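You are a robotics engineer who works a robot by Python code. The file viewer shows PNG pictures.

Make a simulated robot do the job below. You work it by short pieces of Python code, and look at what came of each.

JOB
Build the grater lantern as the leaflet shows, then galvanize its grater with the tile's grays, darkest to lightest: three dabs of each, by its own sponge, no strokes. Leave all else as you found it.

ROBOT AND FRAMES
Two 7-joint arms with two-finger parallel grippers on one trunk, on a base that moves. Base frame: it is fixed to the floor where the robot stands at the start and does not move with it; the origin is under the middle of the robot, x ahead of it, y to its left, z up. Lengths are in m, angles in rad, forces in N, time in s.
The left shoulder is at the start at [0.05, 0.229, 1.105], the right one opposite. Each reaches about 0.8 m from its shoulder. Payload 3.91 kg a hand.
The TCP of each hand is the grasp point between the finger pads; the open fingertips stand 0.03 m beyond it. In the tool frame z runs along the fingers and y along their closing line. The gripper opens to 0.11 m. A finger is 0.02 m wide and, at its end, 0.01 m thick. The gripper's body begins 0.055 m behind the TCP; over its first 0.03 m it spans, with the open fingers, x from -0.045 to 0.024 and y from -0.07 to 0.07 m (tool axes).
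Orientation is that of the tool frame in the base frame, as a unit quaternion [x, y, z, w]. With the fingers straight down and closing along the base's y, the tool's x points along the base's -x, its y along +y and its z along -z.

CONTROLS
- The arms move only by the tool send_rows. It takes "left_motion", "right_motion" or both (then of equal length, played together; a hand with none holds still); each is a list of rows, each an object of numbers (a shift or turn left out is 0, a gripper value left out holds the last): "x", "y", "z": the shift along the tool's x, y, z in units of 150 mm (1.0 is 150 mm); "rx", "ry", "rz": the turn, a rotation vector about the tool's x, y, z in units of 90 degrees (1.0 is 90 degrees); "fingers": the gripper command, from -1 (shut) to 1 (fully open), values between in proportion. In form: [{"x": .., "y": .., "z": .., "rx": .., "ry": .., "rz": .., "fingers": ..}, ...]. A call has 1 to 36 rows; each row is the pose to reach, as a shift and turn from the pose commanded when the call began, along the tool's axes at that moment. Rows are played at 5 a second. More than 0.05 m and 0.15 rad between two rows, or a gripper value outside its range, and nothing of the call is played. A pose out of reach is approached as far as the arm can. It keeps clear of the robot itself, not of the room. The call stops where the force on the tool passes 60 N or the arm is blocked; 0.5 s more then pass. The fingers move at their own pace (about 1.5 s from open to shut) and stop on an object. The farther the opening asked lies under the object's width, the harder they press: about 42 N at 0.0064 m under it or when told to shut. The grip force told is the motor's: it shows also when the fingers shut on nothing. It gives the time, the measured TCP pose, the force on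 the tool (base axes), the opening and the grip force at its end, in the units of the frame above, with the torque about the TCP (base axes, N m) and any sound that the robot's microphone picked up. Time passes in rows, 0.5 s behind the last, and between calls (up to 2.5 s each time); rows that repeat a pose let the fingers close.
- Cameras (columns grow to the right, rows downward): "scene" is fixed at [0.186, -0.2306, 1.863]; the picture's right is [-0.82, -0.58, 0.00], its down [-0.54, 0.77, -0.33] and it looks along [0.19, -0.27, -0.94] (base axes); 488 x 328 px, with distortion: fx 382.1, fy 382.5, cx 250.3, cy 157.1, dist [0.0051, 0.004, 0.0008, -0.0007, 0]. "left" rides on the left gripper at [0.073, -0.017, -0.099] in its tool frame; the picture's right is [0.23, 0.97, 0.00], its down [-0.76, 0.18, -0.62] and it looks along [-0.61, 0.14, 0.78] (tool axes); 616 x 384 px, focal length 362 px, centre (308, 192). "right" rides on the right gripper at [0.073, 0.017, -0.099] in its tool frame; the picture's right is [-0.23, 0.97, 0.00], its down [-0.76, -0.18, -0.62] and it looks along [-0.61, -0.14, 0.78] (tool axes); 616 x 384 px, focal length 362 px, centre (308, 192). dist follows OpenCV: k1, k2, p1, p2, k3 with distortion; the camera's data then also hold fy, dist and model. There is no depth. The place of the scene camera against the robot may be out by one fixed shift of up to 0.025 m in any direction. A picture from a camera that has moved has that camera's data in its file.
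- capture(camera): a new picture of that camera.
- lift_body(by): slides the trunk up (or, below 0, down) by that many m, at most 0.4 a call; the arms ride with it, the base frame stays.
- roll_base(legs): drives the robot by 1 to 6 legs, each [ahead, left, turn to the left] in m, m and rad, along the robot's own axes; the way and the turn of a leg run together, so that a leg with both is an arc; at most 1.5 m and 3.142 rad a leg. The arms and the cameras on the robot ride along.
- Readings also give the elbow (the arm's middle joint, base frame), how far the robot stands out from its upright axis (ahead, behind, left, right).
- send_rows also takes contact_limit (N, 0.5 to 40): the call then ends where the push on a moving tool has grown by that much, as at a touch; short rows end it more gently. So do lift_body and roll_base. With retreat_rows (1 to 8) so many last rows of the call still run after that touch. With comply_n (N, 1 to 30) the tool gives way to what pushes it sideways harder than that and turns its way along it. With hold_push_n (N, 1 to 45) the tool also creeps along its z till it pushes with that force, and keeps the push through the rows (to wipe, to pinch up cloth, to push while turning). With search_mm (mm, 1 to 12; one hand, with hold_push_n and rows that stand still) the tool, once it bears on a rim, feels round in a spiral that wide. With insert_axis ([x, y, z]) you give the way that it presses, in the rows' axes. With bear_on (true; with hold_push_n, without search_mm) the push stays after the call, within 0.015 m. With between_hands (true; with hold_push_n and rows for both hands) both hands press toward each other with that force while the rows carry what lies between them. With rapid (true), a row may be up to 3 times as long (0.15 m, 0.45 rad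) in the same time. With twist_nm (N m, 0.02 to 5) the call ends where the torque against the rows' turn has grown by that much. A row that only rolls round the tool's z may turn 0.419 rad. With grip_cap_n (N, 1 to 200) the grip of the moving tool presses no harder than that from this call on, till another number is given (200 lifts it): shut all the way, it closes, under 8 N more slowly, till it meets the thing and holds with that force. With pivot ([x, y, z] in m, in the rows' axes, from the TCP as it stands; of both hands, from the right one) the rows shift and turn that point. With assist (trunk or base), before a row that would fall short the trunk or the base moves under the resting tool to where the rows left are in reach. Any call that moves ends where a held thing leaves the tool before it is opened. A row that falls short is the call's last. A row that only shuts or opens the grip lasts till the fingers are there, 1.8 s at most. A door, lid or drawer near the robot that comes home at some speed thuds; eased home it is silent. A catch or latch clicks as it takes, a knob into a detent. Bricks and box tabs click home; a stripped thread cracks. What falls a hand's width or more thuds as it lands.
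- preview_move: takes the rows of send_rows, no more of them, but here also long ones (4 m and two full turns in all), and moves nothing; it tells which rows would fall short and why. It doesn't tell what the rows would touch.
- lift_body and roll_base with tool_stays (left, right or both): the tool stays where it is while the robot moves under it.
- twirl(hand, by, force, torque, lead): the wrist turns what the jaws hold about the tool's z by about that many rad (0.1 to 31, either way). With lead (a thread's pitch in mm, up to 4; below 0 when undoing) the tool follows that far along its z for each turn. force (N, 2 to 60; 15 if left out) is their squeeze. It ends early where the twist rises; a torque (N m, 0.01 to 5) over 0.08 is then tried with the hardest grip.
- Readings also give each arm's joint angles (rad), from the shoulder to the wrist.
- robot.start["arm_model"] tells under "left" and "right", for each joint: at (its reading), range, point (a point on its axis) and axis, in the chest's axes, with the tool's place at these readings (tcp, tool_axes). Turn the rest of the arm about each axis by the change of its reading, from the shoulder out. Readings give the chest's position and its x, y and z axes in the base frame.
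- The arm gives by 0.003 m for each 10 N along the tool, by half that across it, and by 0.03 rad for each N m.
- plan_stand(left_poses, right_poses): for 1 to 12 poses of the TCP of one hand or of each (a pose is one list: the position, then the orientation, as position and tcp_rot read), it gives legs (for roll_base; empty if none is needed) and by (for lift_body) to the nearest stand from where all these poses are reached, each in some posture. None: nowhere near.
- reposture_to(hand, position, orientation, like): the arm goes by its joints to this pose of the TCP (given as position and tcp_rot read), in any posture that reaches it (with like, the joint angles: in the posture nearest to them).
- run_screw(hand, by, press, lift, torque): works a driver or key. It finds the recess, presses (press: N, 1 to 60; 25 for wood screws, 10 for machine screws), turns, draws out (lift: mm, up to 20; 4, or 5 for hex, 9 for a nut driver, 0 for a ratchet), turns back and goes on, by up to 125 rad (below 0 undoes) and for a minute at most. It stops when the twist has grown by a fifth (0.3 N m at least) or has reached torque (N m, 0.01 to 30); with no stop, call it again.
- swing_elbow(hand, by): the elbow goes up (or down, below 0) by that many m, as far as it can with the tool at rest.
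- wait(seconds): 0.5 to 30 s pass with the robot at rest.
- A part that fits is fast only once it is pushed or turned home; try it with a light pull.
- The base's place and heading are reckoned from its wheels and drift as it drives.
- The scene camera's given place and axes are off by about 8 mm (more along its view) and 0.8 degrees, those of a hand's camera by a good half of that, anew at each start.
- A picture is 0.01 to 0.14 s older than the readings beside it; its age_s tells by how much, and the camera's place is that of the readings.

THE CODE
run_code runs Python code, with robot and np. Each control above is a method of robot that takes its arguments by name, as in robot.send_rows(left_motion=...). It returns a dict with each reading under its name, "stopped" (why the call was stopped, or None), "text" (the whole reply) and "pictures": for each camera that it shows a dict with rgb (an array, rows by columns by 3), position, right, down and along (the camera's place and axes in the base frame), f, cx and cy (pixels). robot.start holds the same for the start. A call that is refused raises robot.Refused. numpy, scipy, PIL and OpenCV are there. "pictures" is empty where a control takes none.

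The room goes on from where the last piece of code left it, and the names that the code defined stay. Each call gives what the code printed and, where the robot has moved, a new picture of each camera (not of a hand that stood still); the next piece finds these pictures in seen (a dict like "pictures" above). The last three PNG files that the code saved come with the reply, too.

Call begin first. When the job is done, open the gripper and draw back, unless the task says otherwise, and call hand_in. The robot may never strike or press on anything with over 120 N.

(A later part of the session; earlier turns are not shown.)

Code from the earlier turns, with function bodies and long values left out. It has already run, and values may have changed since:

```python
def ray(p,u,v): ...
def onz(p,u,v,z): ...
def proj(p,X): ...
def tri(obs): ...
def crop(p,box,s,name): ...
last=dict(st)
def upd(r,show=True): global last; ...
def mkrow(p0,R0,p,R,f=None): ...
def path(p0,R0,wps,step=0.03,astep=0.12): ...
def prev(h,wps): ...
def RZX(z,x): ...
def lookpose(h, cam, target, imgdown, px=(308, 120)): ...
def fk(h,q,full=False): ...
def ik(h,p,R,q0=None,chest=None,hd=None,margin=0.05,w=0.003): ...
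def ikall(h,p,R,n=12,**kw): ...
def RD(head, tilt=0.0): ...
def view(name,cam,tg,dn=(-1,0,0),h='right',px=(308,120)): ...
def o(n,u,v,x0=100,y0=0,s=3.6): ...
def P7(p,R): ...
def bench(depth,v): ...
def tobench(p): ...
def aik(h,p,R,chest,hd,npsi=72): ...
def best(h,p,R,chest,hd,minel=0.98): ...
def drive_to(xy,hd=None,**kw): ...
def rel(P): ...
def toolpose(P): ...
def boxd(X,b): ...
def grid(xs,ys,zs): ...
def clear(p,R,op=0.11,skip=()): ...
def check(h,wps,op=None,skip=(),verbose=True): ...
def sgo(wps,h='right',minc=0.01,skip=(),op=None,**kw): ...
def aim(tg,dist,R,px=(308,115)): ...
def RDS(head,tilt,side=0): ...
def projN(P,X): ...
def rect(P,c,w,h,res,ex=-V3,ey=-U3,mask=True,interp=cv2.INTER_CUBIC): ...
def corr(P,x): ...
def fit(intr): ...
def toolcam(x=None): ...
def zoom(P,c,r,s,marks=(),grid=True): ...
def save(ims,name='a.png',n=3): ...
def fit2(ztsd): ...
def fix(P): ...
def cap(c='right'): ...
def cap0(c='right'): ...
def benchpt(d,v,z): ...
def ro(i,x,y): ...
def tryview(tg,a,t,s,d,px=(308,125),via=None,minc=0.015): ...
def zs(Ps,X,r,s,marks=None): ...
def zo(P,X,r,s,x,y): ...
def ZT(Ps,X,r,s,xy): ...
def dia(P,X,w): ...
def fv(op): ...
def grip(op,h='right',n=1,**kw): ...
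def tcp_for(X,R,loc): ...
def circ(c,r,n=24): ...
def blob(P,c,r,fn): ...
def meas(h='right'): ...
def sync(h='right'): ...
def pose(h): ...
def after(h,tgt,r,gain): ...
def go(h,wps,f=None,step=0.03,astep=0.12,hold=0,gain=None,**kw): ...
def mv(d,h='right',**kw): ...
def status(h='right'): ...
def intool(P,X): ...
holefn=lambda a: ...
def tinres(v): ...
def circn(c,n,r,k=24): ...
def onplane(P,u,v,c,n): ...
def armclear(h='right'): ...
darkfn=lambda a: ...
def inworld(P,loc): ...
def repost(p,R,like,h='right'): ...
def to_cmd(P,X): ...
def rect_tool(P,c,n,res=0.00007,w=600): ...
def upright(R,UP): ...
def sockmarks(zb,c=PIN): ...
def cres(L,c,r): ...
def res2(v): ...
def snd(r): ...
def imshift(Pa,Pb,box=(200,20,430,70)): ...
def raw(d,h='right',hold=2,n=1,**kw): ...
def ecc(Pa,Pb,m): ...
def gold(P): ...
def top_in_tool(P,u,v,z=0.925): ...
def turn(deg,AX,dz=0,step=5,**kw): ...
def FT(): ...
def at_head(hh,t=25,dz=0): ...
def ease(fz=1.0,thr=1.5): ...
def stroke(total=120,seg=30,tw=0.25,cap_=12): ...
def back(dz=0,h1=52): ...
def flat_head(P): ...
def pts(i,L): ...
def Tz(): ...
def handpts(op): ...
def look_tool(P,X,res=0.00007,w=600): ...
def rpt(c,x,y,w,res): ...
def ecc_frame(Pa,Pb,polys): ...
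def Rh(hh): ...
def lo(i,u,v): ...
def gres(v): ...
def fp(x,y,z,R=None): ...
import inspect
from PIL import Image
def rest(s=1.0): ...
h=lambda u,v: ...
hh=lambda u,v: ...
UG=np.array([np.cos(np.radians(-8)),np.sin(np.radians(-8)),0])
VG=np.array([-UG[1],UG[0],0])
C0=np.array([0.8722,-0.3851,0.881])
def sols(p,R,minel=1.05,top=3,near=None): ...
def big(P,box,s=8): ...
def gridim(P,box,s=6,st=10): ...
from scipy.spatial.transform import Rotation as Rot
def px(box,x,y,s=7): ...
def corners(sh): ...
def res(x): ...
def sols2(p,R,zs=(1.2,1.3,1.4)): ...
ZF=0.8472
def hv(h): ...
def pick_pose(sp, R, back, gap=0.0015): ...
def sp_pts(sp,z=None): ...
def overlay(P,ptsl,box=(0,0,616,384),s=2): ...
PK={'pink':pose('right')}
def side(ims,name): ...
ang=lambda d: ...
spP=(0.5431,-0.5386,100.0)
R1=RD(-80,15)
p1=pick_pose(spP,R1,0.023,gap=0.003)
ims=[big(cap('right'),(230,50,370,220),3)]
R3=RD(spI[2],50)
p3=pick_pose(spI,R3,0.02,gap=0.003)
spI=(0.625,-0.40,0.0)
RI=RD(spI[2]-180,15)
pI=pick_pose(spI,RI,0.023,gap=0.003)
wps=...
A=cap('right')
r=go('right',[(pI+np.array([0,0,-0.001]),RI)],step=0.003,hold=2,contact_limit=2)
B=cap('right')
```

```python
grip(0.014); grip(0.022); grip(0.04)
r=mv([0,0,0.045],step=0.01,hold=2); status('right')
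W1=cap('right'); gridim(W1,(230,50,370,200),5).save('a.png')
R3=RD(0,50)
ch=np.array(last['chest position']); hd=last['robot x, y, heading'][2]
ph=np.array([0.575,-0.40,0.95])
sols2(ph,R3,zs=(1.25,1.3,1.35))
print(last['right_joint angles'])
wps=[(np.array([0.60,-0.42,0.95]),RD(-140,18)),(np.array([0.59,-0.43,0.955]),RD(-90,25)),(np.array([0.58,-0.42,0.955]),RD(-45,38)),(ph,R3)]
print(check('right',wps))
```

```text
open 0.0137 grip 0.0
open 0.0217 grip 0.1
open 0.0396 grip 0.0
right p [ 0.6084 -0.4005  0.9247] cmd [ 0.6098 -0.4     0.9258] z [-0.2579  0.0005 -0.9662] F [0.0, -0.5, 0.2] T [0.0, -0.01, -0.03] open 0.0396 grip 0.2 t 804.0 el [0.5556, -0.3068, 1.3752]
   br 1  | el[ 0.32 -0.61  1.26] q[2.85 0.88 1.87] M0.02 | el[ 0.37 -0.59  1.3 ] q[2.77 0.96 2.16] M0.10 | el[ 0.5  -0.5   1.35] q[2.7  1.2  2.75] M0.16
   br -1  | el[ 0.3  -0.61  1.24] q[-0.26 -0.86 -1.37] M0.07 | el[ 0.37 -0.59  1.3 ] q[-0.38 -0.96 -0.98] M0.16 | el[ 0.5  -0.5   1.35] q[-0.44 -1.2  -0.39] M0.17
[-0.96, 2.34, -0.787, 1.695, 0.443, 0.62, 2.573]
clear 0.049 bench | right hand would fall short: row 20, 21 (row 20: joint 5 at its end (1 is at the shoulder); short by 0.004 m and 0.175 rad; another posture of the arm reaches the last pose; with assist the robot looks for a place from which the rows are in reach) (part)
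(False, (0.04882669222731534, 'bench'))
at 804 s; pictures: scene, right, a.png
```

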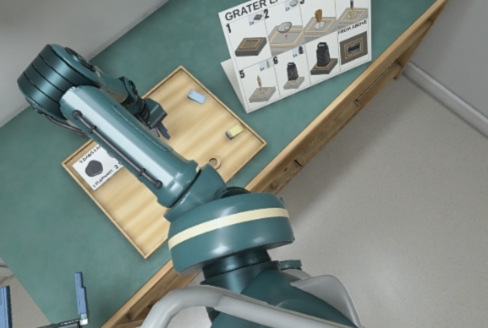

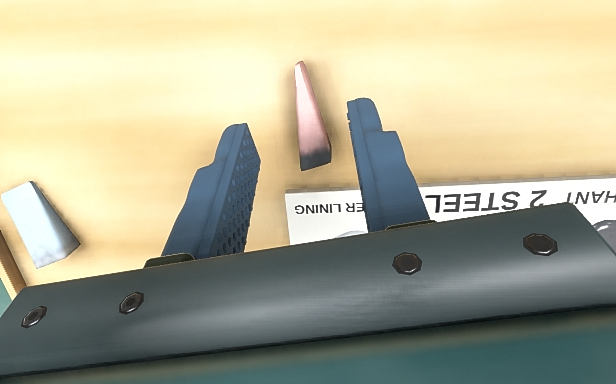

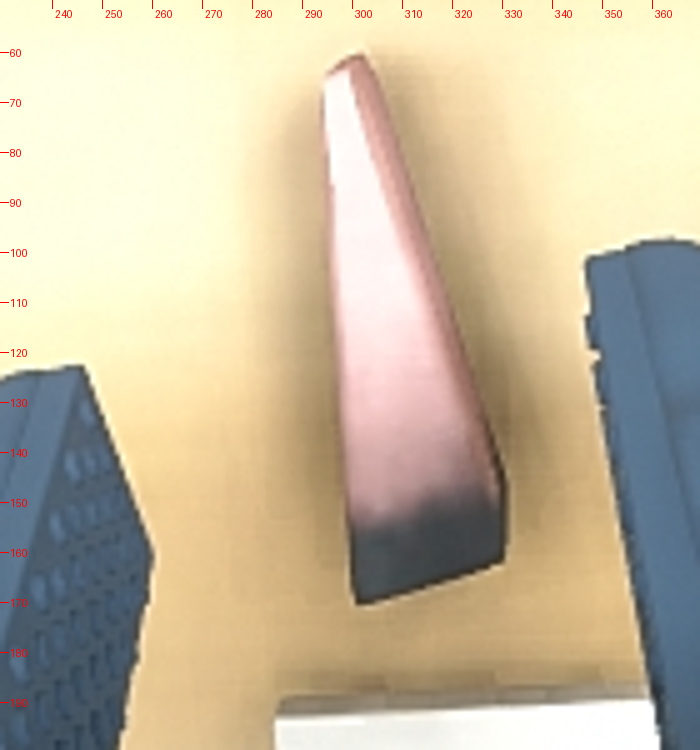

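```python
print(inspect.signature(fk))
def qsol(p,R,ref,minel=1.15):
    ch=np.array(last['chest position']); hd=last['robot x, y, heading'][2]
    Q,E,M=aik('right',np.array(p),R,ch,hd)
    m=(E[:,2]>minel)&(M>0.12)
    i=np.where(m)[0]; k=i[np.argmin(np.linalg.norm(Q[i]-np.array(ref),axis=1))]
    return Q[k],E[k],M[k]
r=mv([0.0,0,0.07],step=0.02,hold=1); status('right'); q0=np.array(last['right_joint angles']); print(q0)
ph=np.array([0.60,-0.40,0.99])
qt,Et,Mt=qsol(ph,R3,[-0.3,2.1,-0.9,2.2,-0.4,-1.2,-0.4]); print(qt,Et,Mt)
try:
    print(fk('right',q0))
except Exception as e: print(e)
```

```text
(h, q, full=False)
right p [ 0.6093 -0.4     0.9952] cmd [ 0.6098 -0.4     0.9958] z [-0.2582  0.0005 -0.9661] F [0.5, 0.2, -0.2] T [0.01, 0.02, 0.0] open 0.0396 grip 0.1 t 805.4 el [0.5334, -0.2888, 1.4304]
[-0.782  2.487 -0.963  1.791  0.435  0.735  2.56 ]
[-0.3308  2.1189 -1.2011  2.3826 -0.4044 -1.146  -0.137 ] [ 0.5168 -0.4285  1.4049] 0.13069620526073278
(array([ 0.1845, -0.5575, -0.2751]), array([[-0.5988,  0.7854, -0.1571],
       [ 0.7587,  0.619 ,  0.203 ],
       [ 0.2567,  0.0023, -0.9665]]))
at 805 s; pictures: scene, right
```

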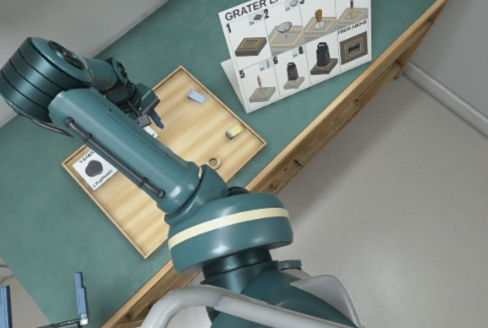

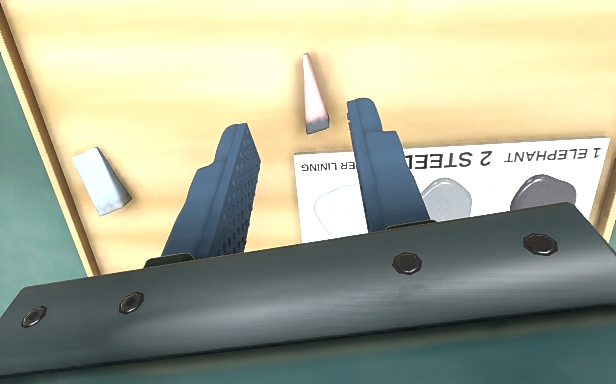

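```python
def fkw(q):
    ch=np.array(last['chest position']); hd=last['robot x, y, heading'][2]
    p,M=fk('right',np.array(q)); Rz=Rot.from_euler('z',hd)
    return ch+Rz.apply(p), Rz*Rot.from_matrix(M)
def jpath(q0,q1,op=0.04,n=21,v=True):
    mc=(9,''); zmin=9
    for t in np.linspace(0,1,n):
        p,R=fkw(q0+(q1-q0)*t); c=clear(p,R,op); zmin=min(zmin,p[2])
        if c[0]<mc[0]: mc=c
        if v and int(round(t*(n-1)))%4==0: print(p.round(3),R.apply([0,0,1]).round(2),c)
    return mc,zmin
ph=np.array([0.625,-0.40,0.985])
qt,Et,Mt=qsol(ph,R3,[-0.3,2.1,-0.9,2.2,-0.4,-1.2,-0.4]); print(qt,Et,Mt)
mc,zm=jpath(q0,qt); print(mc,zm)
if mc[0]>0.05:
    r=repost(ph,R3,list(qt)); status('right'); print(last['right_joint angles'])
    W2=cap('right')
```

```text
[-0.3508  2.1204 -1.144   2.3053 -0.3732 -1.0688 -0.1277] [ 0.5189 -0.4251  1.4041] 0.20800786160591445
[ 0.609 -0.399  0.994] [-0.26  0.   -0.97] (0.11116148566940187, 'tile')
[ 0.607 -0.445  0.975] [-0.09 -0.15 -0.98] (0.0936149951661181, 'bench')
[ 0.609 -0.468  0.962] [ 0.12 -0.23 -0.97] (0.07734009754904819, 'bench')
[ 0.616 -0.466  0.956] [ 0.34 -0.23 -0.91] (0.06987448493198661, 'bench')
[ 0.623 -0.441  0.962] [ 0.57 -0.14 -0.81] (0.07806041203241915, 'bench')
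[ 0.625 -0.4    0.985] [ 0.77 -0.   -0.64] (0.1030577135134878, 'tile')
(0.06987448493198661, 'bench') 0.9561490584229038
right p [ 0.6255 -0.4013  0.9856] cmd [ 0.6255 -0.4013  0.9856] z [ 0.765 -0.001 -0.644] F [-0.7, -1.1, 0.1] T [-0.04, 0.01, -0.02] open 0.0396 grip 0.0 t 809.0 el [0.5181, -0.4282, 1.4061]
[-0.34, 2.11, -1.147, 2.297, -0.37, -1.061, -0.14]
right p [ 0.6255 -0.4013  0.9856] cmd [ 0.6255 -0.4013  0.9856] z [ 0.765 -0.001 -0.644] F [-0.7, -1.1, 0.1] T [-0.04, 0.01, -0.02] open 0.0396 grip 0.0 t 809.0 el [0.5181, -0.4282, 1.4061]
[-0.34, 2.11, -1.147, 2.297, -0.37, -1.061, -0.14]
at 809 s; pictures: scene, right
```

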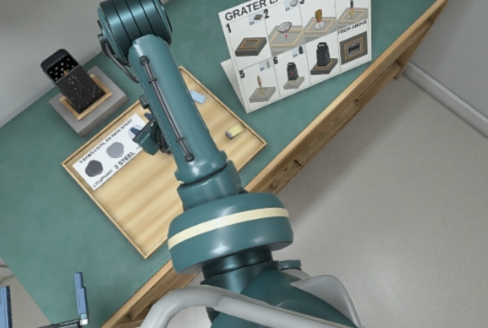

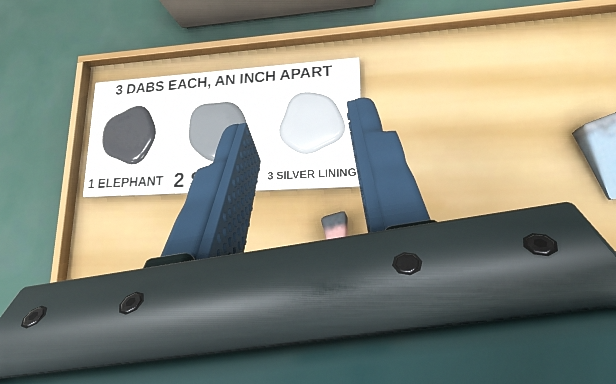

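```python
zt=ZF+0.0255
a_=onz(W1,297,64,zt); b_=onz(W1,301,170,zt); c_=onz(W1,330.3,162,zt)
e_=(b_+c_)/2; print(e_,ang(e_-a_),np.linalg.norm(e_-a_))
print(tri([(W1,301,170),(W2,344.5,212)]),tri([(W1,330.3,162),(W2,322.5,216)]))
spJ=(e_[0],e_[1],ang(e_-a_))
R3=RD(spJ[2],50); p3=pick_pose(spJ,R3,0.020,gap=0.003)
r=sgo([(p3+np.array([-0.004,0,0.035]),R3)],op=0.04,hold=2); status('right'); print(last['right_joint angles'],armclear())
W3=cap('right')
r=go('right',[(p3,R3)],step=0.005,hold=2,contact_limit=2.5); print(r['stopped']); status('right')
W4=cap('right')
side([gridim(W3,(220,50,380,240),4),gridim(W4,(220,50,380,240),4)],'a.png')
```

```text
[ 0.624  -0.4008  0.8727] -1.998639018280633 0.048612202199847576
(array([ 0.627 , -0.4097,  0.8653]), [0.0003, 0.0003]) (array([ 0.6274, -0.3942,  0.8605]), [0.0002, 0.0002])
right p [ 0.5777 -0.399   0.91  ] cmd [ 0.5772 -0.3992  0.9115] z [ 0.7652 -0.0301 -0.643 ] F [0.6, 0.4, -0.1] T [-0.01, -0.01, 0.0] open 0.0396 grip 0.0 t 810.2 el [0.5241, -0.4727, 1.3085]
[-0.398, 1.763, -1.107, 2.225, -0.382, -1.279, -0.302] (0.118, 'rings')
None
right p [ 0.5804 -0.3982  0.878 ] cmd [ 0.581  -0.3993  0.8771] z [ 0.7646 -0.0282 -0.6439] F [-0.3, -0.2, 0.2] T [-0.01, 0.03, -0.01] open 0.0396 grip 0.1 t 812.1 el [0.5171, -0.4864, 1.2707]
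at 812 s; pictures: scene, right, a.png
```

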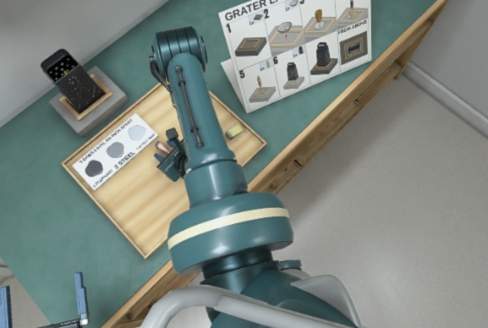

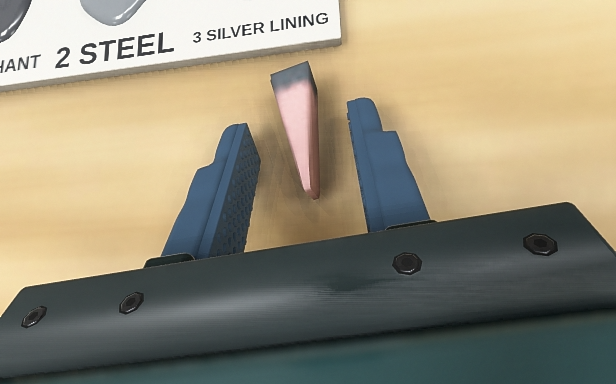

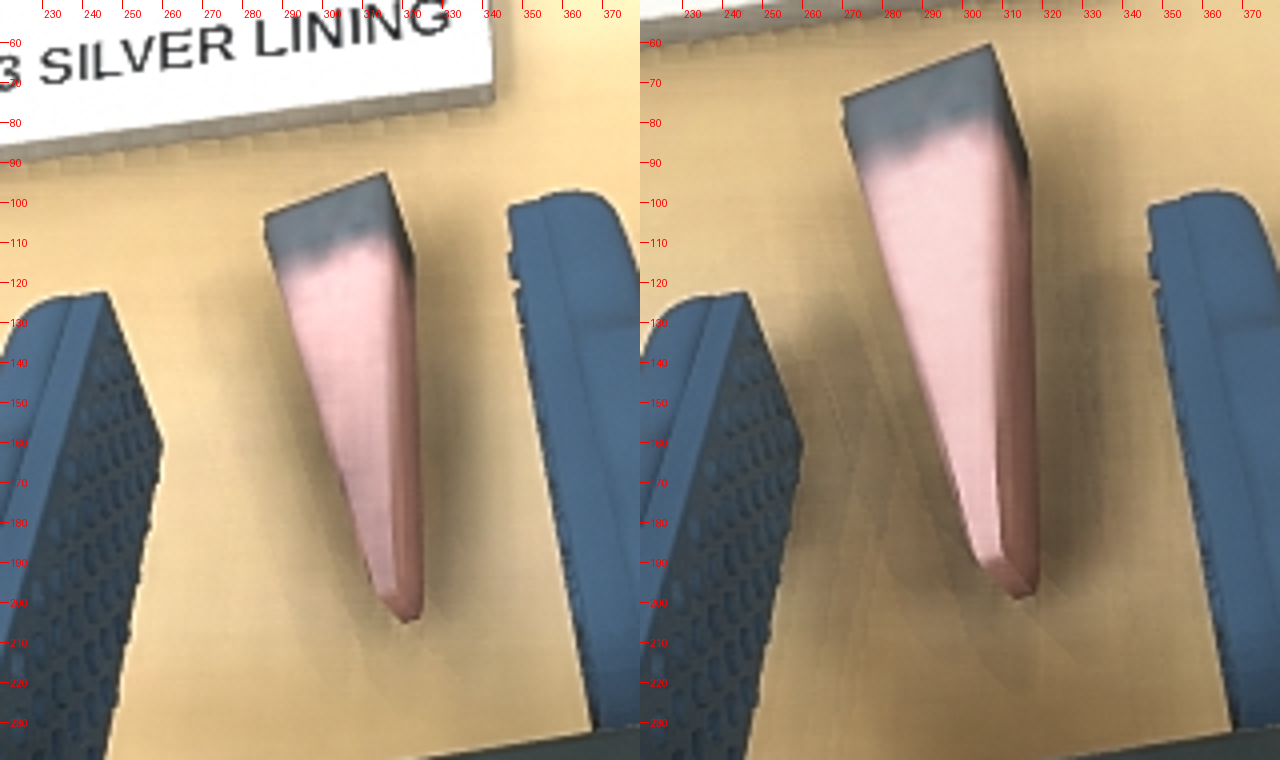

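```python
grip(0.014); r=grip(0.0065,grip_cap_n=15); F,T=rest(0.6); status('right')
A=cap('right'); PK['pink_slant']=pose('right')
r=mv([0,0,0.03],step=0.006,hold=2); status('right')
B=cap('right'); Pl=cap('left')
uv=np.ravel(projN(Pl,np.array([[0.61,-0.40,0.89]]))); print(uv)
u,v=int(uv[0]),int(uv[1])
side([gridim(A,(230,40,370,230),4),gridim(B,(230,40,370,230),4)],'a.png'); big(Pl,(u-70,v-50,u+70,v+50),6).save('b.png')
```

```text
open 0.0157 grip 0.0
open 0.0069 grip 2.1
right p [ 0.5803 -0.3989  0.8775] cmd [ 0.581  -0.3993  0.8771] z [ 0.7681 -0.0274 -0.6397] F [0.8, 0.1, 0.1] T [-0.01, -0.03, 0.03] open 0.0069 grip 1.9 t 815.7 el [0.5158, -0.4841, 1.2731]
right p [ 0.58   -0.3986  0.9071] cmd [ 0.581  -0.3993  0.9071] z [ 0.768  -0.0275 -0.6398] F [-0.1, 0.3, 0.4] T [-0.03, 0.0, -0.01] open 0.0069 grip 2.3 t 817.5 el [0.523, -0.4686, 1.3045]
[435.8357 206.6524]
at 818 s; pictures: scene, right, a.png, b.png
```

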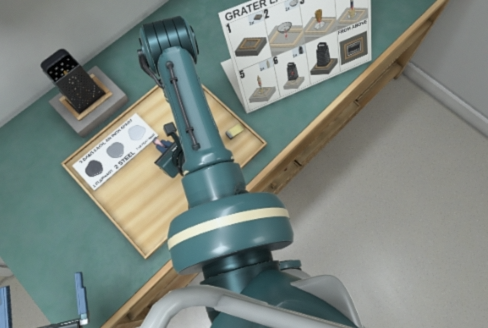

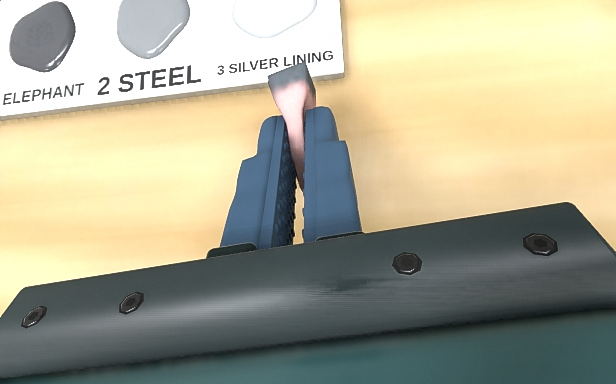

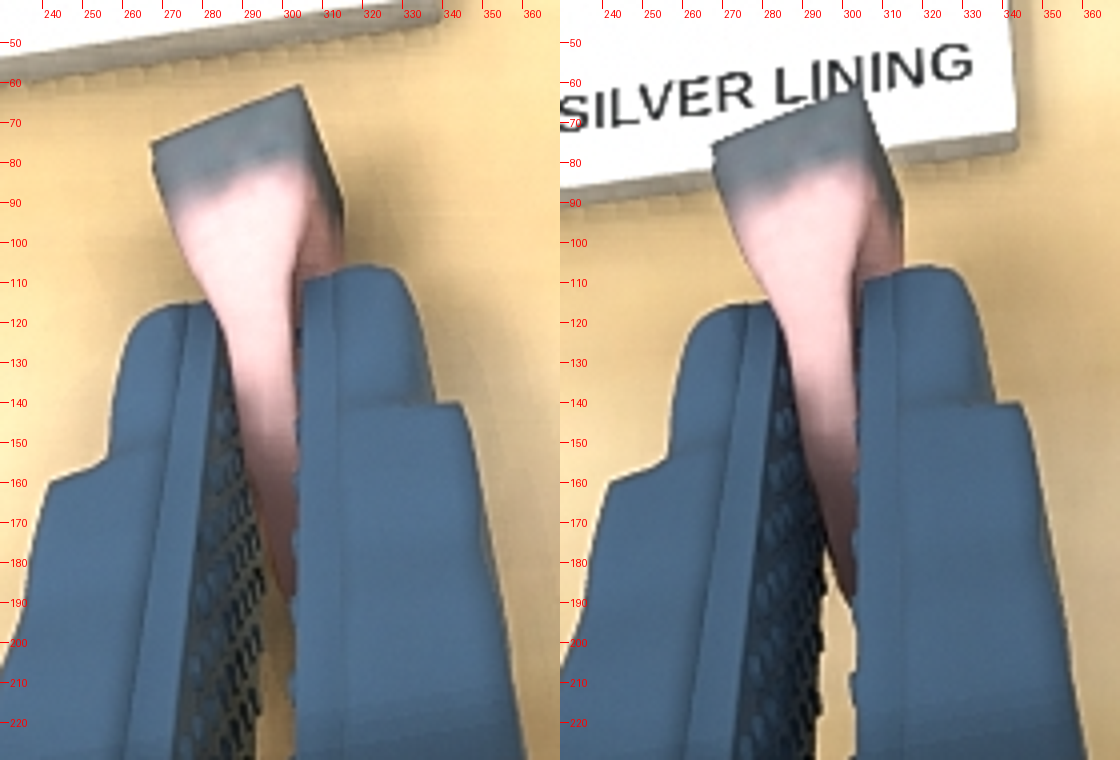

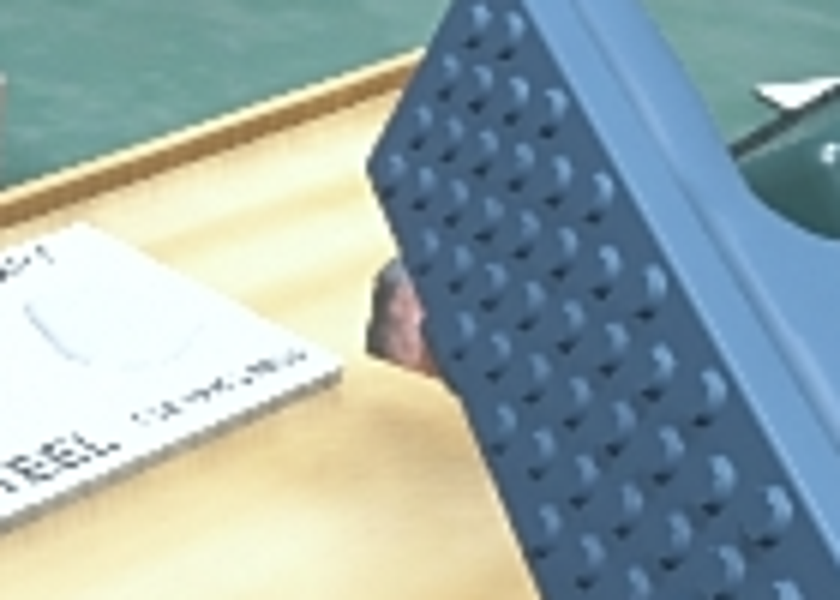

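```python
r=go('right',[PK['pink_slant']],step=0.006,hold=1,contact_limit=2.5)
grip(0.011); r=grip(0.0052); F,T=rest(0.8); status('right')
A=cap('right'); PK['pink_slant']=pose('right')
r=mv([0,0,0.03],step=0.006,hold=2); status('right')
B=cap('right')
side([gridim(A,(250,45,340,145),7),gridim(B,(250,45,340,145),7)],'a.png')
```

```text
open 0.0108 grip 0.6
open 0.0055 grip 3.2
right p [ 0.5797 -0.3978  0.8774] cmd [ 0.581  -0.3993  0.8771] z [ 0.7696 -0.0264 -0.638 ] F [-0.6, 0.2, 0.1] T [0.02, -0.03, 0.01] open 0.0055 grip 3.1 t 821.5 el [0.5156, -0.4871, 1.2721]
right p [ 0.5809 -0.3981  0.9071] cmd [ 0.581  -0.3993  0.9071] z [ 0.7685 -0.0265 -0.6394] F [0.1, -1.1, 1.0] T [0.02, -0.02, 0.0] open 0.0055 grip 3.3 t 823.2 el [0.5209, -0.4761, 1.3012]
at 823 s; pictures: scene, a.png
```

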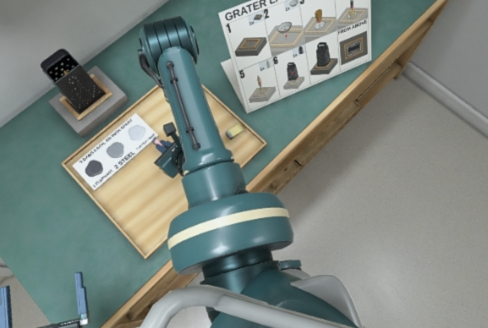

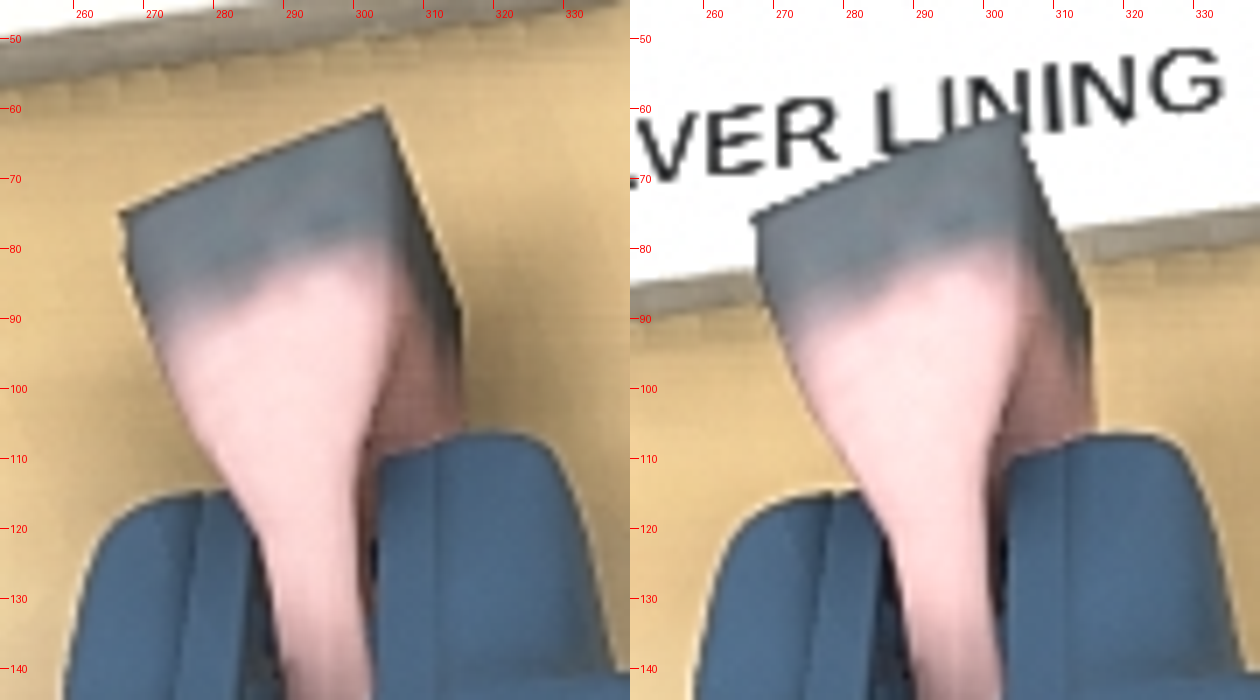

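```python
def endface(P,uvL,uvR,uvB,hgt=0.025):
    L=onz(P,*uvL,ZF+hgt); Rr=onz(P,*uvR,ZF+hgt); Bb=onz(P,*uvB,ZF)
    tp,tR=P['tp'],P['tR']
    print('L',L,'R',Rr,'B',Bb,'w',np.linalg.norm(L-Rr))
    c=(L+Rr)/2+(Bb-Rr)/2; c[2]=ZF+hgt/2
    n=np.cross(Rr-L,[0,0,1.0]); n/=np.linalg.norm(n)
    if n@tR.apply([0,0,1])<0: n=-n
    return tR.inv().apply(c-tp), tR.inv().apply(n), tR.inv().apply([0,0,1.0])
E_T,N_T,U_T=endface(A,(266.5,75),(304.3,60),(315.5,89.5)); print(E_T,N_T,U_T)
def frame(n,u):
    n=np.array(n,float); n/=np.linalg.norm(n); u=np.array(u,float); u=u-n*(u@n); u/=np.linalg.norm(u); return np.array([n,u,np.cross(n,u)]).T
def spose(X,n,u):
    R=Rot.from_matrix(frame(n,u)@frame(N_T,U_T).T); return np.array(X)-R.apply(E_T),R
PUD={'pink':np.array([0.722,-0.2452,0.853]),'yellow':np.array([0.7098,-0.3194,0.853]),'blue':np.array([0.700,-0.3946,0.853])}
for n,uv in [('pink',(129,134)),('blue',(311,122))]: print(n,onz(W2,*uv,0.853))
print(onz(B,42,37,0.853),onz(B,153,24,0.853))
for hL in (90,120,150,180,-150,-120,-90):
    p,R=spose(PUD['pink'],[0,0,-1],hv(hL)); print(hL,p.round(3),R.apply([0,0,1]).round(2),clear(p,R,0.006,skip=('tile','bench'))); sols2(p,R,zs=(1.15,1.22,1.3))
```

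```text
L [ 0.6228 -0.3909  0.8722] R [ 0.6249 -0.4065  0.8722] B [ 0.625  -0.407   0.8472] w 0.015750730843684394
[ 0.0149 -0.0001  0.0451] [ 0.6278 -0.1695  0.7597] [ 0.7706 -0.002  -0.6373]
pink [ 0.7206 -0.2465  0.853 ]
blue [ 0.6994 -0.3956  0.853 ]
[ 0.7214 -0.2434  0.853 ] [ 0.7072 -0.3195  0.853 ]
90 [ 0.715 -0.228  0.897] [ 0.13 -0.64 -0.76] (0.09340036318855008, 'block')
   br 1  | el[ 0.56 -0.35  1.16] q[-2.22  1.75 -0.33] M0.25 | el[ 0.57 -0.32  1.21] q[-1.93  1.57 -0.23] M0.43 | el[ 0.57 -0.32  1.21] q[-1.93  1.57 -0.23] M0.43
   br -1  | el[ 0.56 -0.35  1.16] q[ 0.92 -1.75  2.81] M0.19 | el[ 0.57 -0.32  1.21] q[ 1.21 -1.57  2.91] M0.09 | el[ 0.57 -0.32  1.21] q[ 1.21 -1.57  2.91] M0.09
120 [ 0.707 -0.234  0.897] [ 0.43 -0.49 -0.76] (0.09270940707467841, 'block')
   br 1  | el[ 0.53 -0.41  1.15] q[-2.59  1.66 -0.66] M0.28 | el[ 0.57 -0.38  1.22] q[-2.29  1.45 -0.42] M0.55 | el[ 0.58 -0.33  1.27] q[-2.08  1.25 -0.27] M0.04
   br -1  | el[ 0.53 -0.41  1.15] q[ 0.56 -1.66  2.48] M0.35 | el[ 0.57 -0.38  1.22] q[ 0.86 -1.45  2.72] M0.28 | el[ 0.58 -0.33  1.27] q[ 1.06 -1.25  2.87] M0.04
150 [ 0.703 -0.243  0.897] [ 0.62 -0.21 -0.76] (0.09595214067330428, 'block')
   br 1  | el[ 0.5  -0.47  1.16] q[-2.8   1.35 -1.  ] M0.07 | el[ 0.54 -0.44  1.22] q[-2.66  1.24 -0.74] M0.20 | el[ 0.56 -0.4   1.26] q[-2.58  1.13 -0.54] M0.08
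   br -1  | el[ 0.5  -0.47  1.16] q[ 0.34 -1.35  2.14] M0.66 | el[ 0.54 -0.44  1.22] q[ 0.48 -1.24  2.4 ] M0.60 | el[ 0.56 -0.4   1.26] q[ 0.56 -1.13  2.6 ] M0.08
180 [ 0.705 -0.253  0.897] [ 0.64  0.13 -0.76] (0.08996949563268421, 'block')
   br 1  | el[ 0.45 -0.52  1.15] q[-2.84  0.9  -1.58] M0.02 | el[ 0.47 -0.52  1.18] q[-2.85  0.86 -1.4 ] M0.01 | el[ 0.47 -0.52  1.18] q[-2.85  0.86 -1.4 ] M0.01
   br -1  | el[ 0.45 -0.52  1.15] q[ 0.3  -0.9   1.56] M0.54 | el[ 0.5  -0.51  1.22] q[ 0.26 -0.82  1.92] M0.48 | el[ 0.55 -0.43  1.3 ] q[ 0.13 -0.73  2.52] M0.17
-150 [ 0.711 -0.26   0.897] [ 0.49  0.43 -0.76] (0.08520033920821371, 'block')
   br 1  | el[ 0.49 -0.52  1.25] q[-2.81  0.23 -1.62] M0.05 | el[ 0.49 -0.52  1.25] q[-2.81  0.23 -1.62] M0.05 | el[ 0.53 -0.47  1.3 ] q[ 2.58  0.27 -0.48] M0.28
   br -1  | el[ 0.49 -0.52  1.25] q[ 0.33 -0.23  1.53] M0.06 | el[ 0.49 -0.52  1.25] q[ 0.33 -0.23  1.53] M0.06 | el[ 0.53 -0.47  1.3 ] q[-0.56 -0.27  2.66] M0.34
-120 [ 0.72  -0.264  0.897] [ 0.21  0.62 -0.76] (0.05510743315300148, 'block')
   br 1  | el[ 0.4  -0.49  1.06] q[-1.74  1.09  2.43] M0.00 | el[ 0.51 -0.5   1.25] q[-0.29  0.37  1.8 ] M0.03 | el[ 0.54 -0.44  1.3 ] q[0.72 0.44 1.06] M0.33
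   br -1  | el[ 0.4  -0.49  1.06] q[ 1.4  -1.09 -0.72] M0.00 | el[ 0.51 -0.5   1.25] q[ 2.85 -0.37 -1.34] M0.01 | el[ 0.54 -0.44  1.3 ] q[-2.42 -0.44 -2.09] M0.33
-90 [ 0.729 -0.262  0.897] [-0.13  0.64 -0.76] (0.023050308263783317, 'block')
   br 1  | el[ 0.49 -0.48  1.14] q[-1.12  1.18  1.77] M0.82 | el[ 0.53 -0.47  1.22] q[-0.47  0.96  1.52] M1.04 | el[ 0.55 -0.44  1.25] q[-0.04  0.91  1.3 ] M0.12
   br -1  | el[ 0.49 -0.48  1.14] q[ 2.03 -1.18 -1.37] M0.82 | el[ 0.53 -0.47  1.22] q[ 2.67 -0.96 -1.62] M0.19 | el[ 0.53 -0.46  1.23] q[ 2.78 -0.94 -1.67] M0.08
at 823 s; pictures: none, as the robot has not moved
```

```python
PUD={'pink':np.array([0.7212,-0.2451,0.853]),'yellow':np.array([0.7085,-0.3195,0.853]),'blue':np.array([0.6995,-0.395,0.853])}
def jwps(p1,R1,ref,n=8,lift=0.0,minel=1.12):
    q0=np.array(last['right_joint angles']); q1,E1,M1=qsol(p1,R1,ref,minel)
    p0,R0=pose('right'); w=[]
    for t in np.linspace(0,1,n+1)[1:-1]:
        _,R=fkw(q0+(q1-q0)*t); w.append((p0+(p1-p0)*t+np.array([0,0,lift*np.sin(np.pi*t)]),R))
    w.append((p1,R1)); print('q1',q1.round(2),E1.round(2),round(M1,2), 'min head z',min((p+R.apply(E_T))[2] for p,R in w).round(3))
    return w
r=sgo([(np.array([0.63,-0.37,0.955]),pose('right')[1])],op=0.006)
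pL,RL=spose(PUD['pink']+[0,0,0.04],[0,0,-1],hv(172))
w=jwps(pL,RL,[-0.3,1.6,-0.9,1.9,0.3,-0.9,1.9],lift=0.015)
print(check('right',w,op=0.006))
r=sgo(w,op=0.006,hold=2); status('right'); print(last['right_joint angles'],armclear())
Pl=cap('left'); Image.fromarray(Pl['rgb']).resize((1232,768),Image.LANCZOS).save('l.png')
```

```text
q1 [-0.16  1.62 -0.58  1.98  0.38 -0.93  2.19] [ 0.52 -0.48  1.28] 0.53 min head z 0.893
clear 0.050 tile | every row is in reach (part)
(True, (0.05018547495649229, 'tile'))
right p [ 0.7021 -0.2494  0.9371] cmd [ 0.7028 -0.2498  0.9368] z [ 0.6514  0.0429 -0.7575] F [-0.4, 0.7, 0.1] T [0.0, 0.03, 0.01] open 0.0055 grip 3.7 t 831.7 el [0.5179, -0.4851, 1.2691]
[0.34, 1.604, -1.049, 1.981, 0.379, -0.944, 2.157] (0.179, 'bench')
at 832 s; pictures: scene, right, l.png
```

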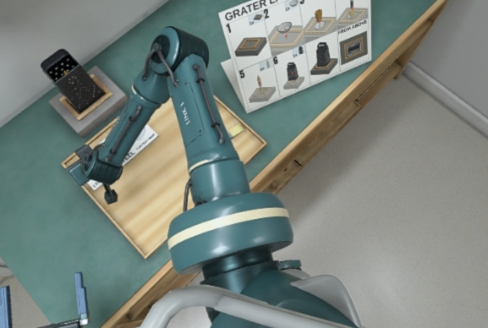

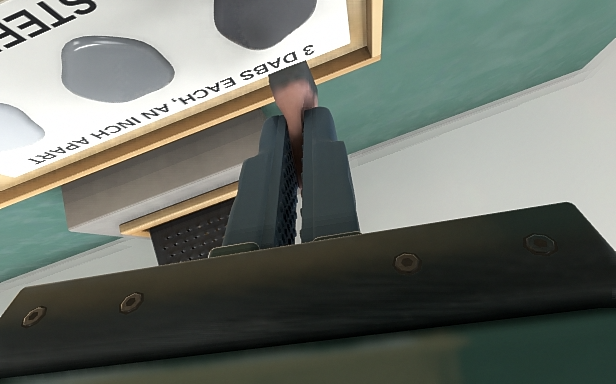

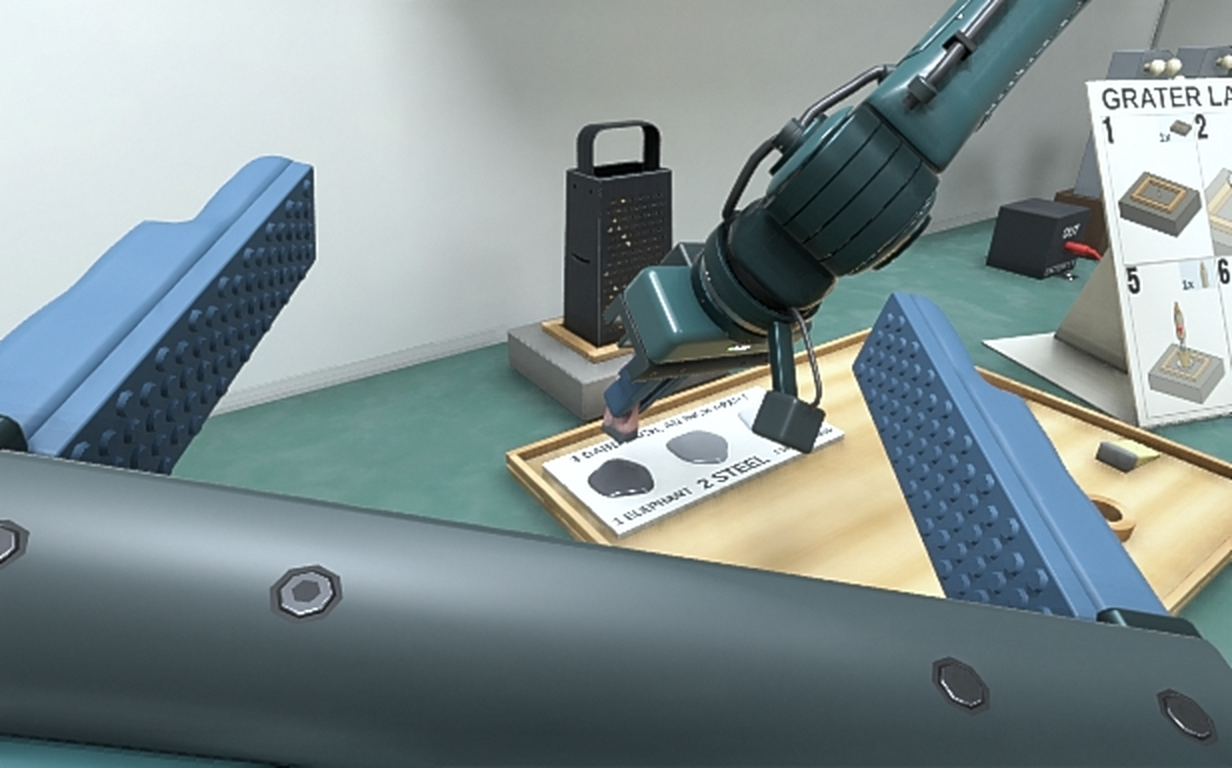

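```python
def headz(): 
    p,R=pose('right'); return p+R.apply(E_T)
r=go('right',[spose(PUD['pink']+[0,0,0.008],[0,0,-1],hv(172))],step=0.006,hold=2,contact_limit=2.5); print(r['stopped'])
F0,T0=rest(1.0); print(F0)
ims=[big(cap('right'),(210,10,370,150),3)]; ims2=[big(cap('left'),(280,205,340,255),8)]
for i in range(8):
    r=mv([0,0,-0.002 if i<3 else -0.0015],hold=1); F,T=rest(1.0); print(headz().round(4),(F-F0).round(2),last['right_opening'],last['right_grasp_force'])
    if i in (2,4): ims.append(big(cap('right'),(210,10,370,150),3))
    if F[2]-F0[2]>1.3: break
ims.append(big(cap('right'),(210,10,370,150),3)); ims2.append(big(cap('left'),(280,205,340,255),8))
side(ims[:1]+ims[-2:],'a.png'); side(ims2,'b.png')
```

```text
None
[-0.1  -0.06 -0.08]
[ 0.7212 -0.2451  0.859 ] [0.14 0.18 0.22] 0.0055 3.1
[ 0.7212 -0.2451  0.857 ] [ 0.01 -0.09  0.77] 0.0055 3.3
[ 0.7212 -0.2451  0.855 ] [-0.11  0.11  1.23] 0.0055 3.4
[ 0.7212 -0.2451  0.8535] [-0.05  0.02  1.25] 0.0055 3.5
[ 0.7212 -0.2451  0.852 ] [ 0.17 -0.15  1.59] 0.0055 3.1
at 842 s; pictures: scene, right, a.png, b.png
```

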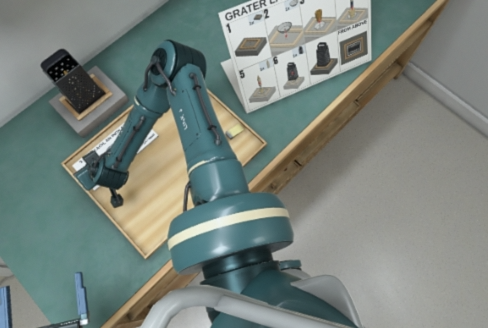

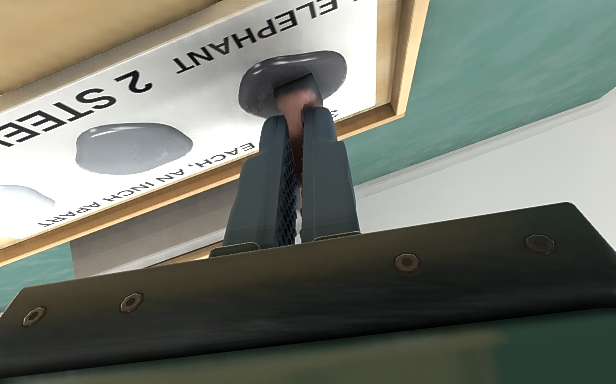

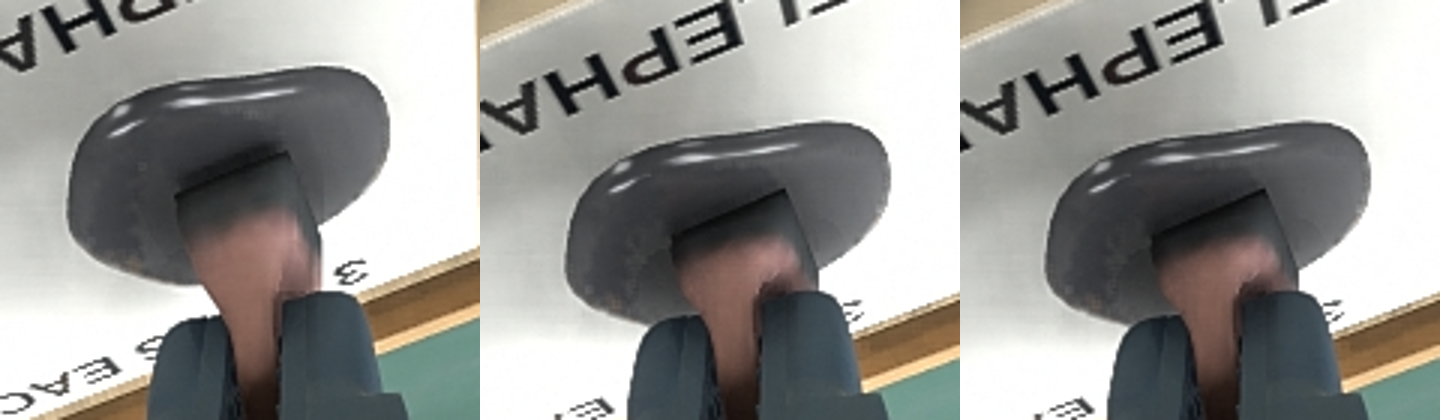

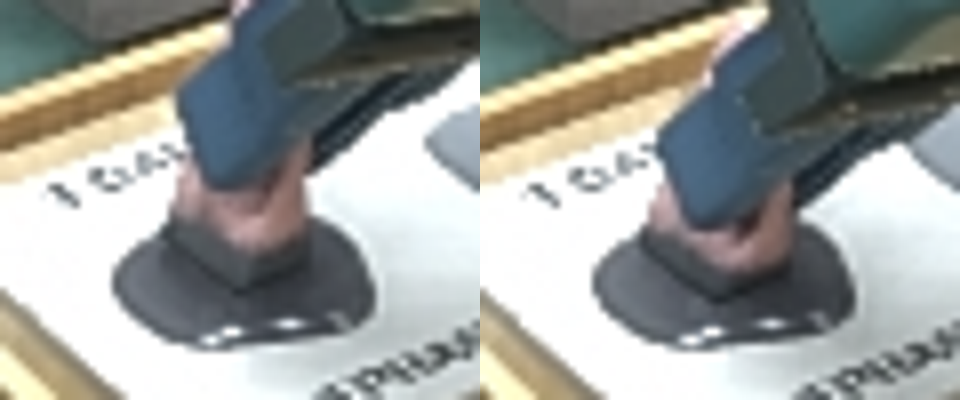

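```python
r=mv([0,0,0.015],step=0.004,hold=1); 
A=cap('right'); Al=cap('left')
r=mv([0,0,0.035],step=0.01,hold=2); status('right')
B=cap('right'); Bl=cap('left')
side([gridim(A,(250,45,340,145),6),gridim(B,(250,45,340,145),6)],'a.png'); side([big(Al,(280,190,340,255),8),big(Bl,(280,190,340,255),8)],'b.png')
```

```text
right p [ 0.7019 -0.2495  0.9455] cmd [ 0.7031 -0.25    0.9456] z [ 0.6504  0.0412 -0.7585] F [0.3, 0.6, -0.1] T [0.0, 0.01, 0.0] open 0.0055 grip 3.6 t 844.8 el [0.5149, -0.4867, 1.2768]
at 845 s; pictures: scene, right, a.png, b.png
```

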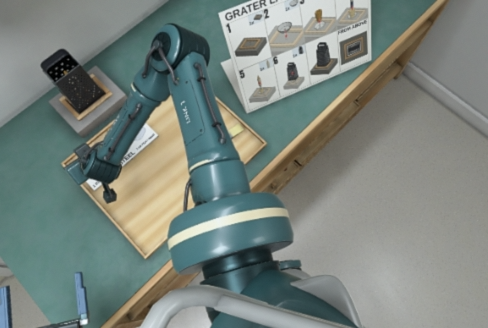

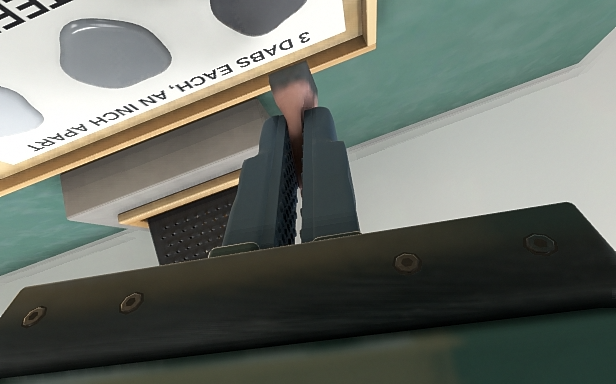

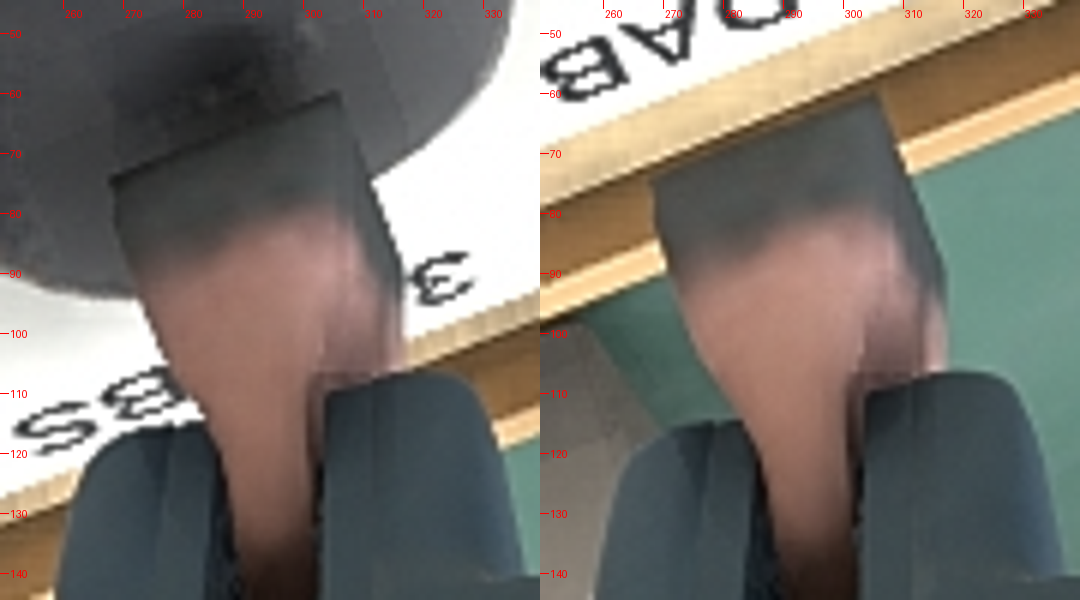

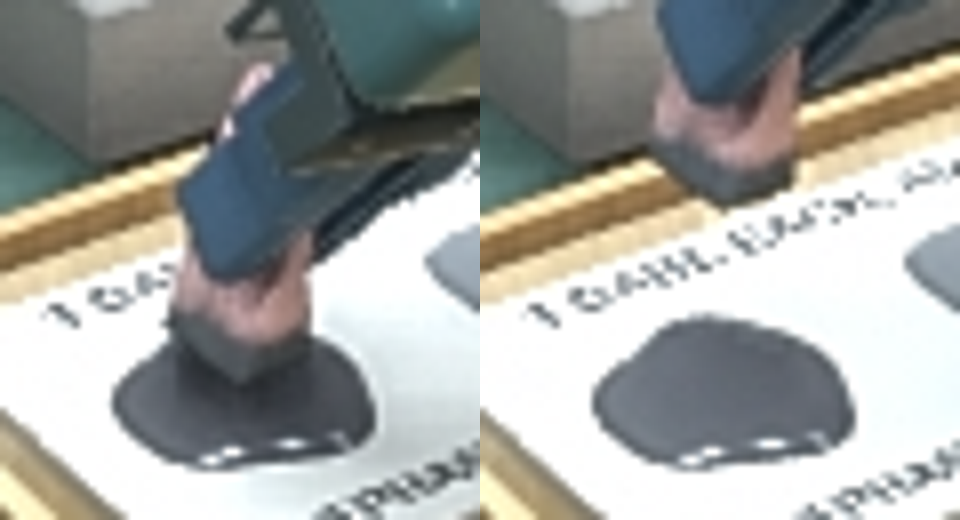

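```python
TAP=np.radians(2.4)
NF=UG*np.cos(TAP)-np.array([0,0,np.sin(TAP)])   # into the face
def facept(v,z,off=0.0):
    return C0*np.array([1,1,0])+UG*(-(0.0320-(z-0.889)*np.tan(TAP)))+VG*v+np.array([0,0,z])-NF*off
DABS={'pink':[(0.025,0.918),(0.0,0.9325),(0.025,0.947)],'yellow':[(-0.025,0.947),(0.0,0.9615),(-0.025,0.976)],'blue':[(0.025,0.976),(0.0,0.9905),(0.025,1.005)]}
def dpose(v,z,off): return spose(facept(v,z,off),NF,[0,0,1])
pD,RDb=dpose(0.025,0.95,0.085)
w=jwps(pD,RDb,[-0.3,1.9,-0.9,2.0,0.3,-0.8,-0.5],lift=0.02)
print(check('right',w,op=0.006))
r=sgo(w,op=0.006,hold=1); status('right'); print(last['right_joint angles'],armclear())
D0=cap('right')
r=sgo([dpose(*DABS['pink'][0],0.02)],op=0.006,hold=2,step=0.015); status('right'); print(last['right_joint angles'],armclear())
D1=cap('right'); Pl=cap('left')
side([big(D0,(140,0,460,240),2),big(D1,(140,0,460,240),2)],'a.png'); big(Pl,(250,60,430,220),5).save('b.png')
```

```text
q1 [-0.28  1.85 -0.6   2.    0.43 -1.06 -0.77] [ 0.53 -0.46  1.34] 0.51 min head z 0.913
clear 0.062 tile | every row is in reach (part)
(True, (0.062044782782608505, 'tile'))
right p [ 0.7206 -0.3311  0.9728] cmd [ 0.7209 -0.3311  0.9727] z [ 0.71   -0.2262 -0.6669] F [0.7, -1.0, -0.6] T [0.03, -0.04, 0.03] open 0.0055 grip 3.6 t 852.3 el [0.5165, -0.4753, 1.3228]
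[-0.054, 1.782, -0.766, 2.005, 0.415, -1.096, -0.86] (0.187, 'shelf')
right p [ 0.784  -0.3403  0.9376] cmd [ 0.784  -0.34    0.9379] z [ 0.7052 -0.2299 -0.6707] F [0.3, 0.3, -0.6] T [0.01, -0.01, 0.0] open 0.0055 grip 3.7 t 853.9 el [0.5188, -0.4821, 1.2663]
[-0.042, 1.585, -0.677, 1.691, 0.424, -0.986, -1.098] (0.145, 'grater')
at 854 s; pictures: scene, right, a.png, b.png
```

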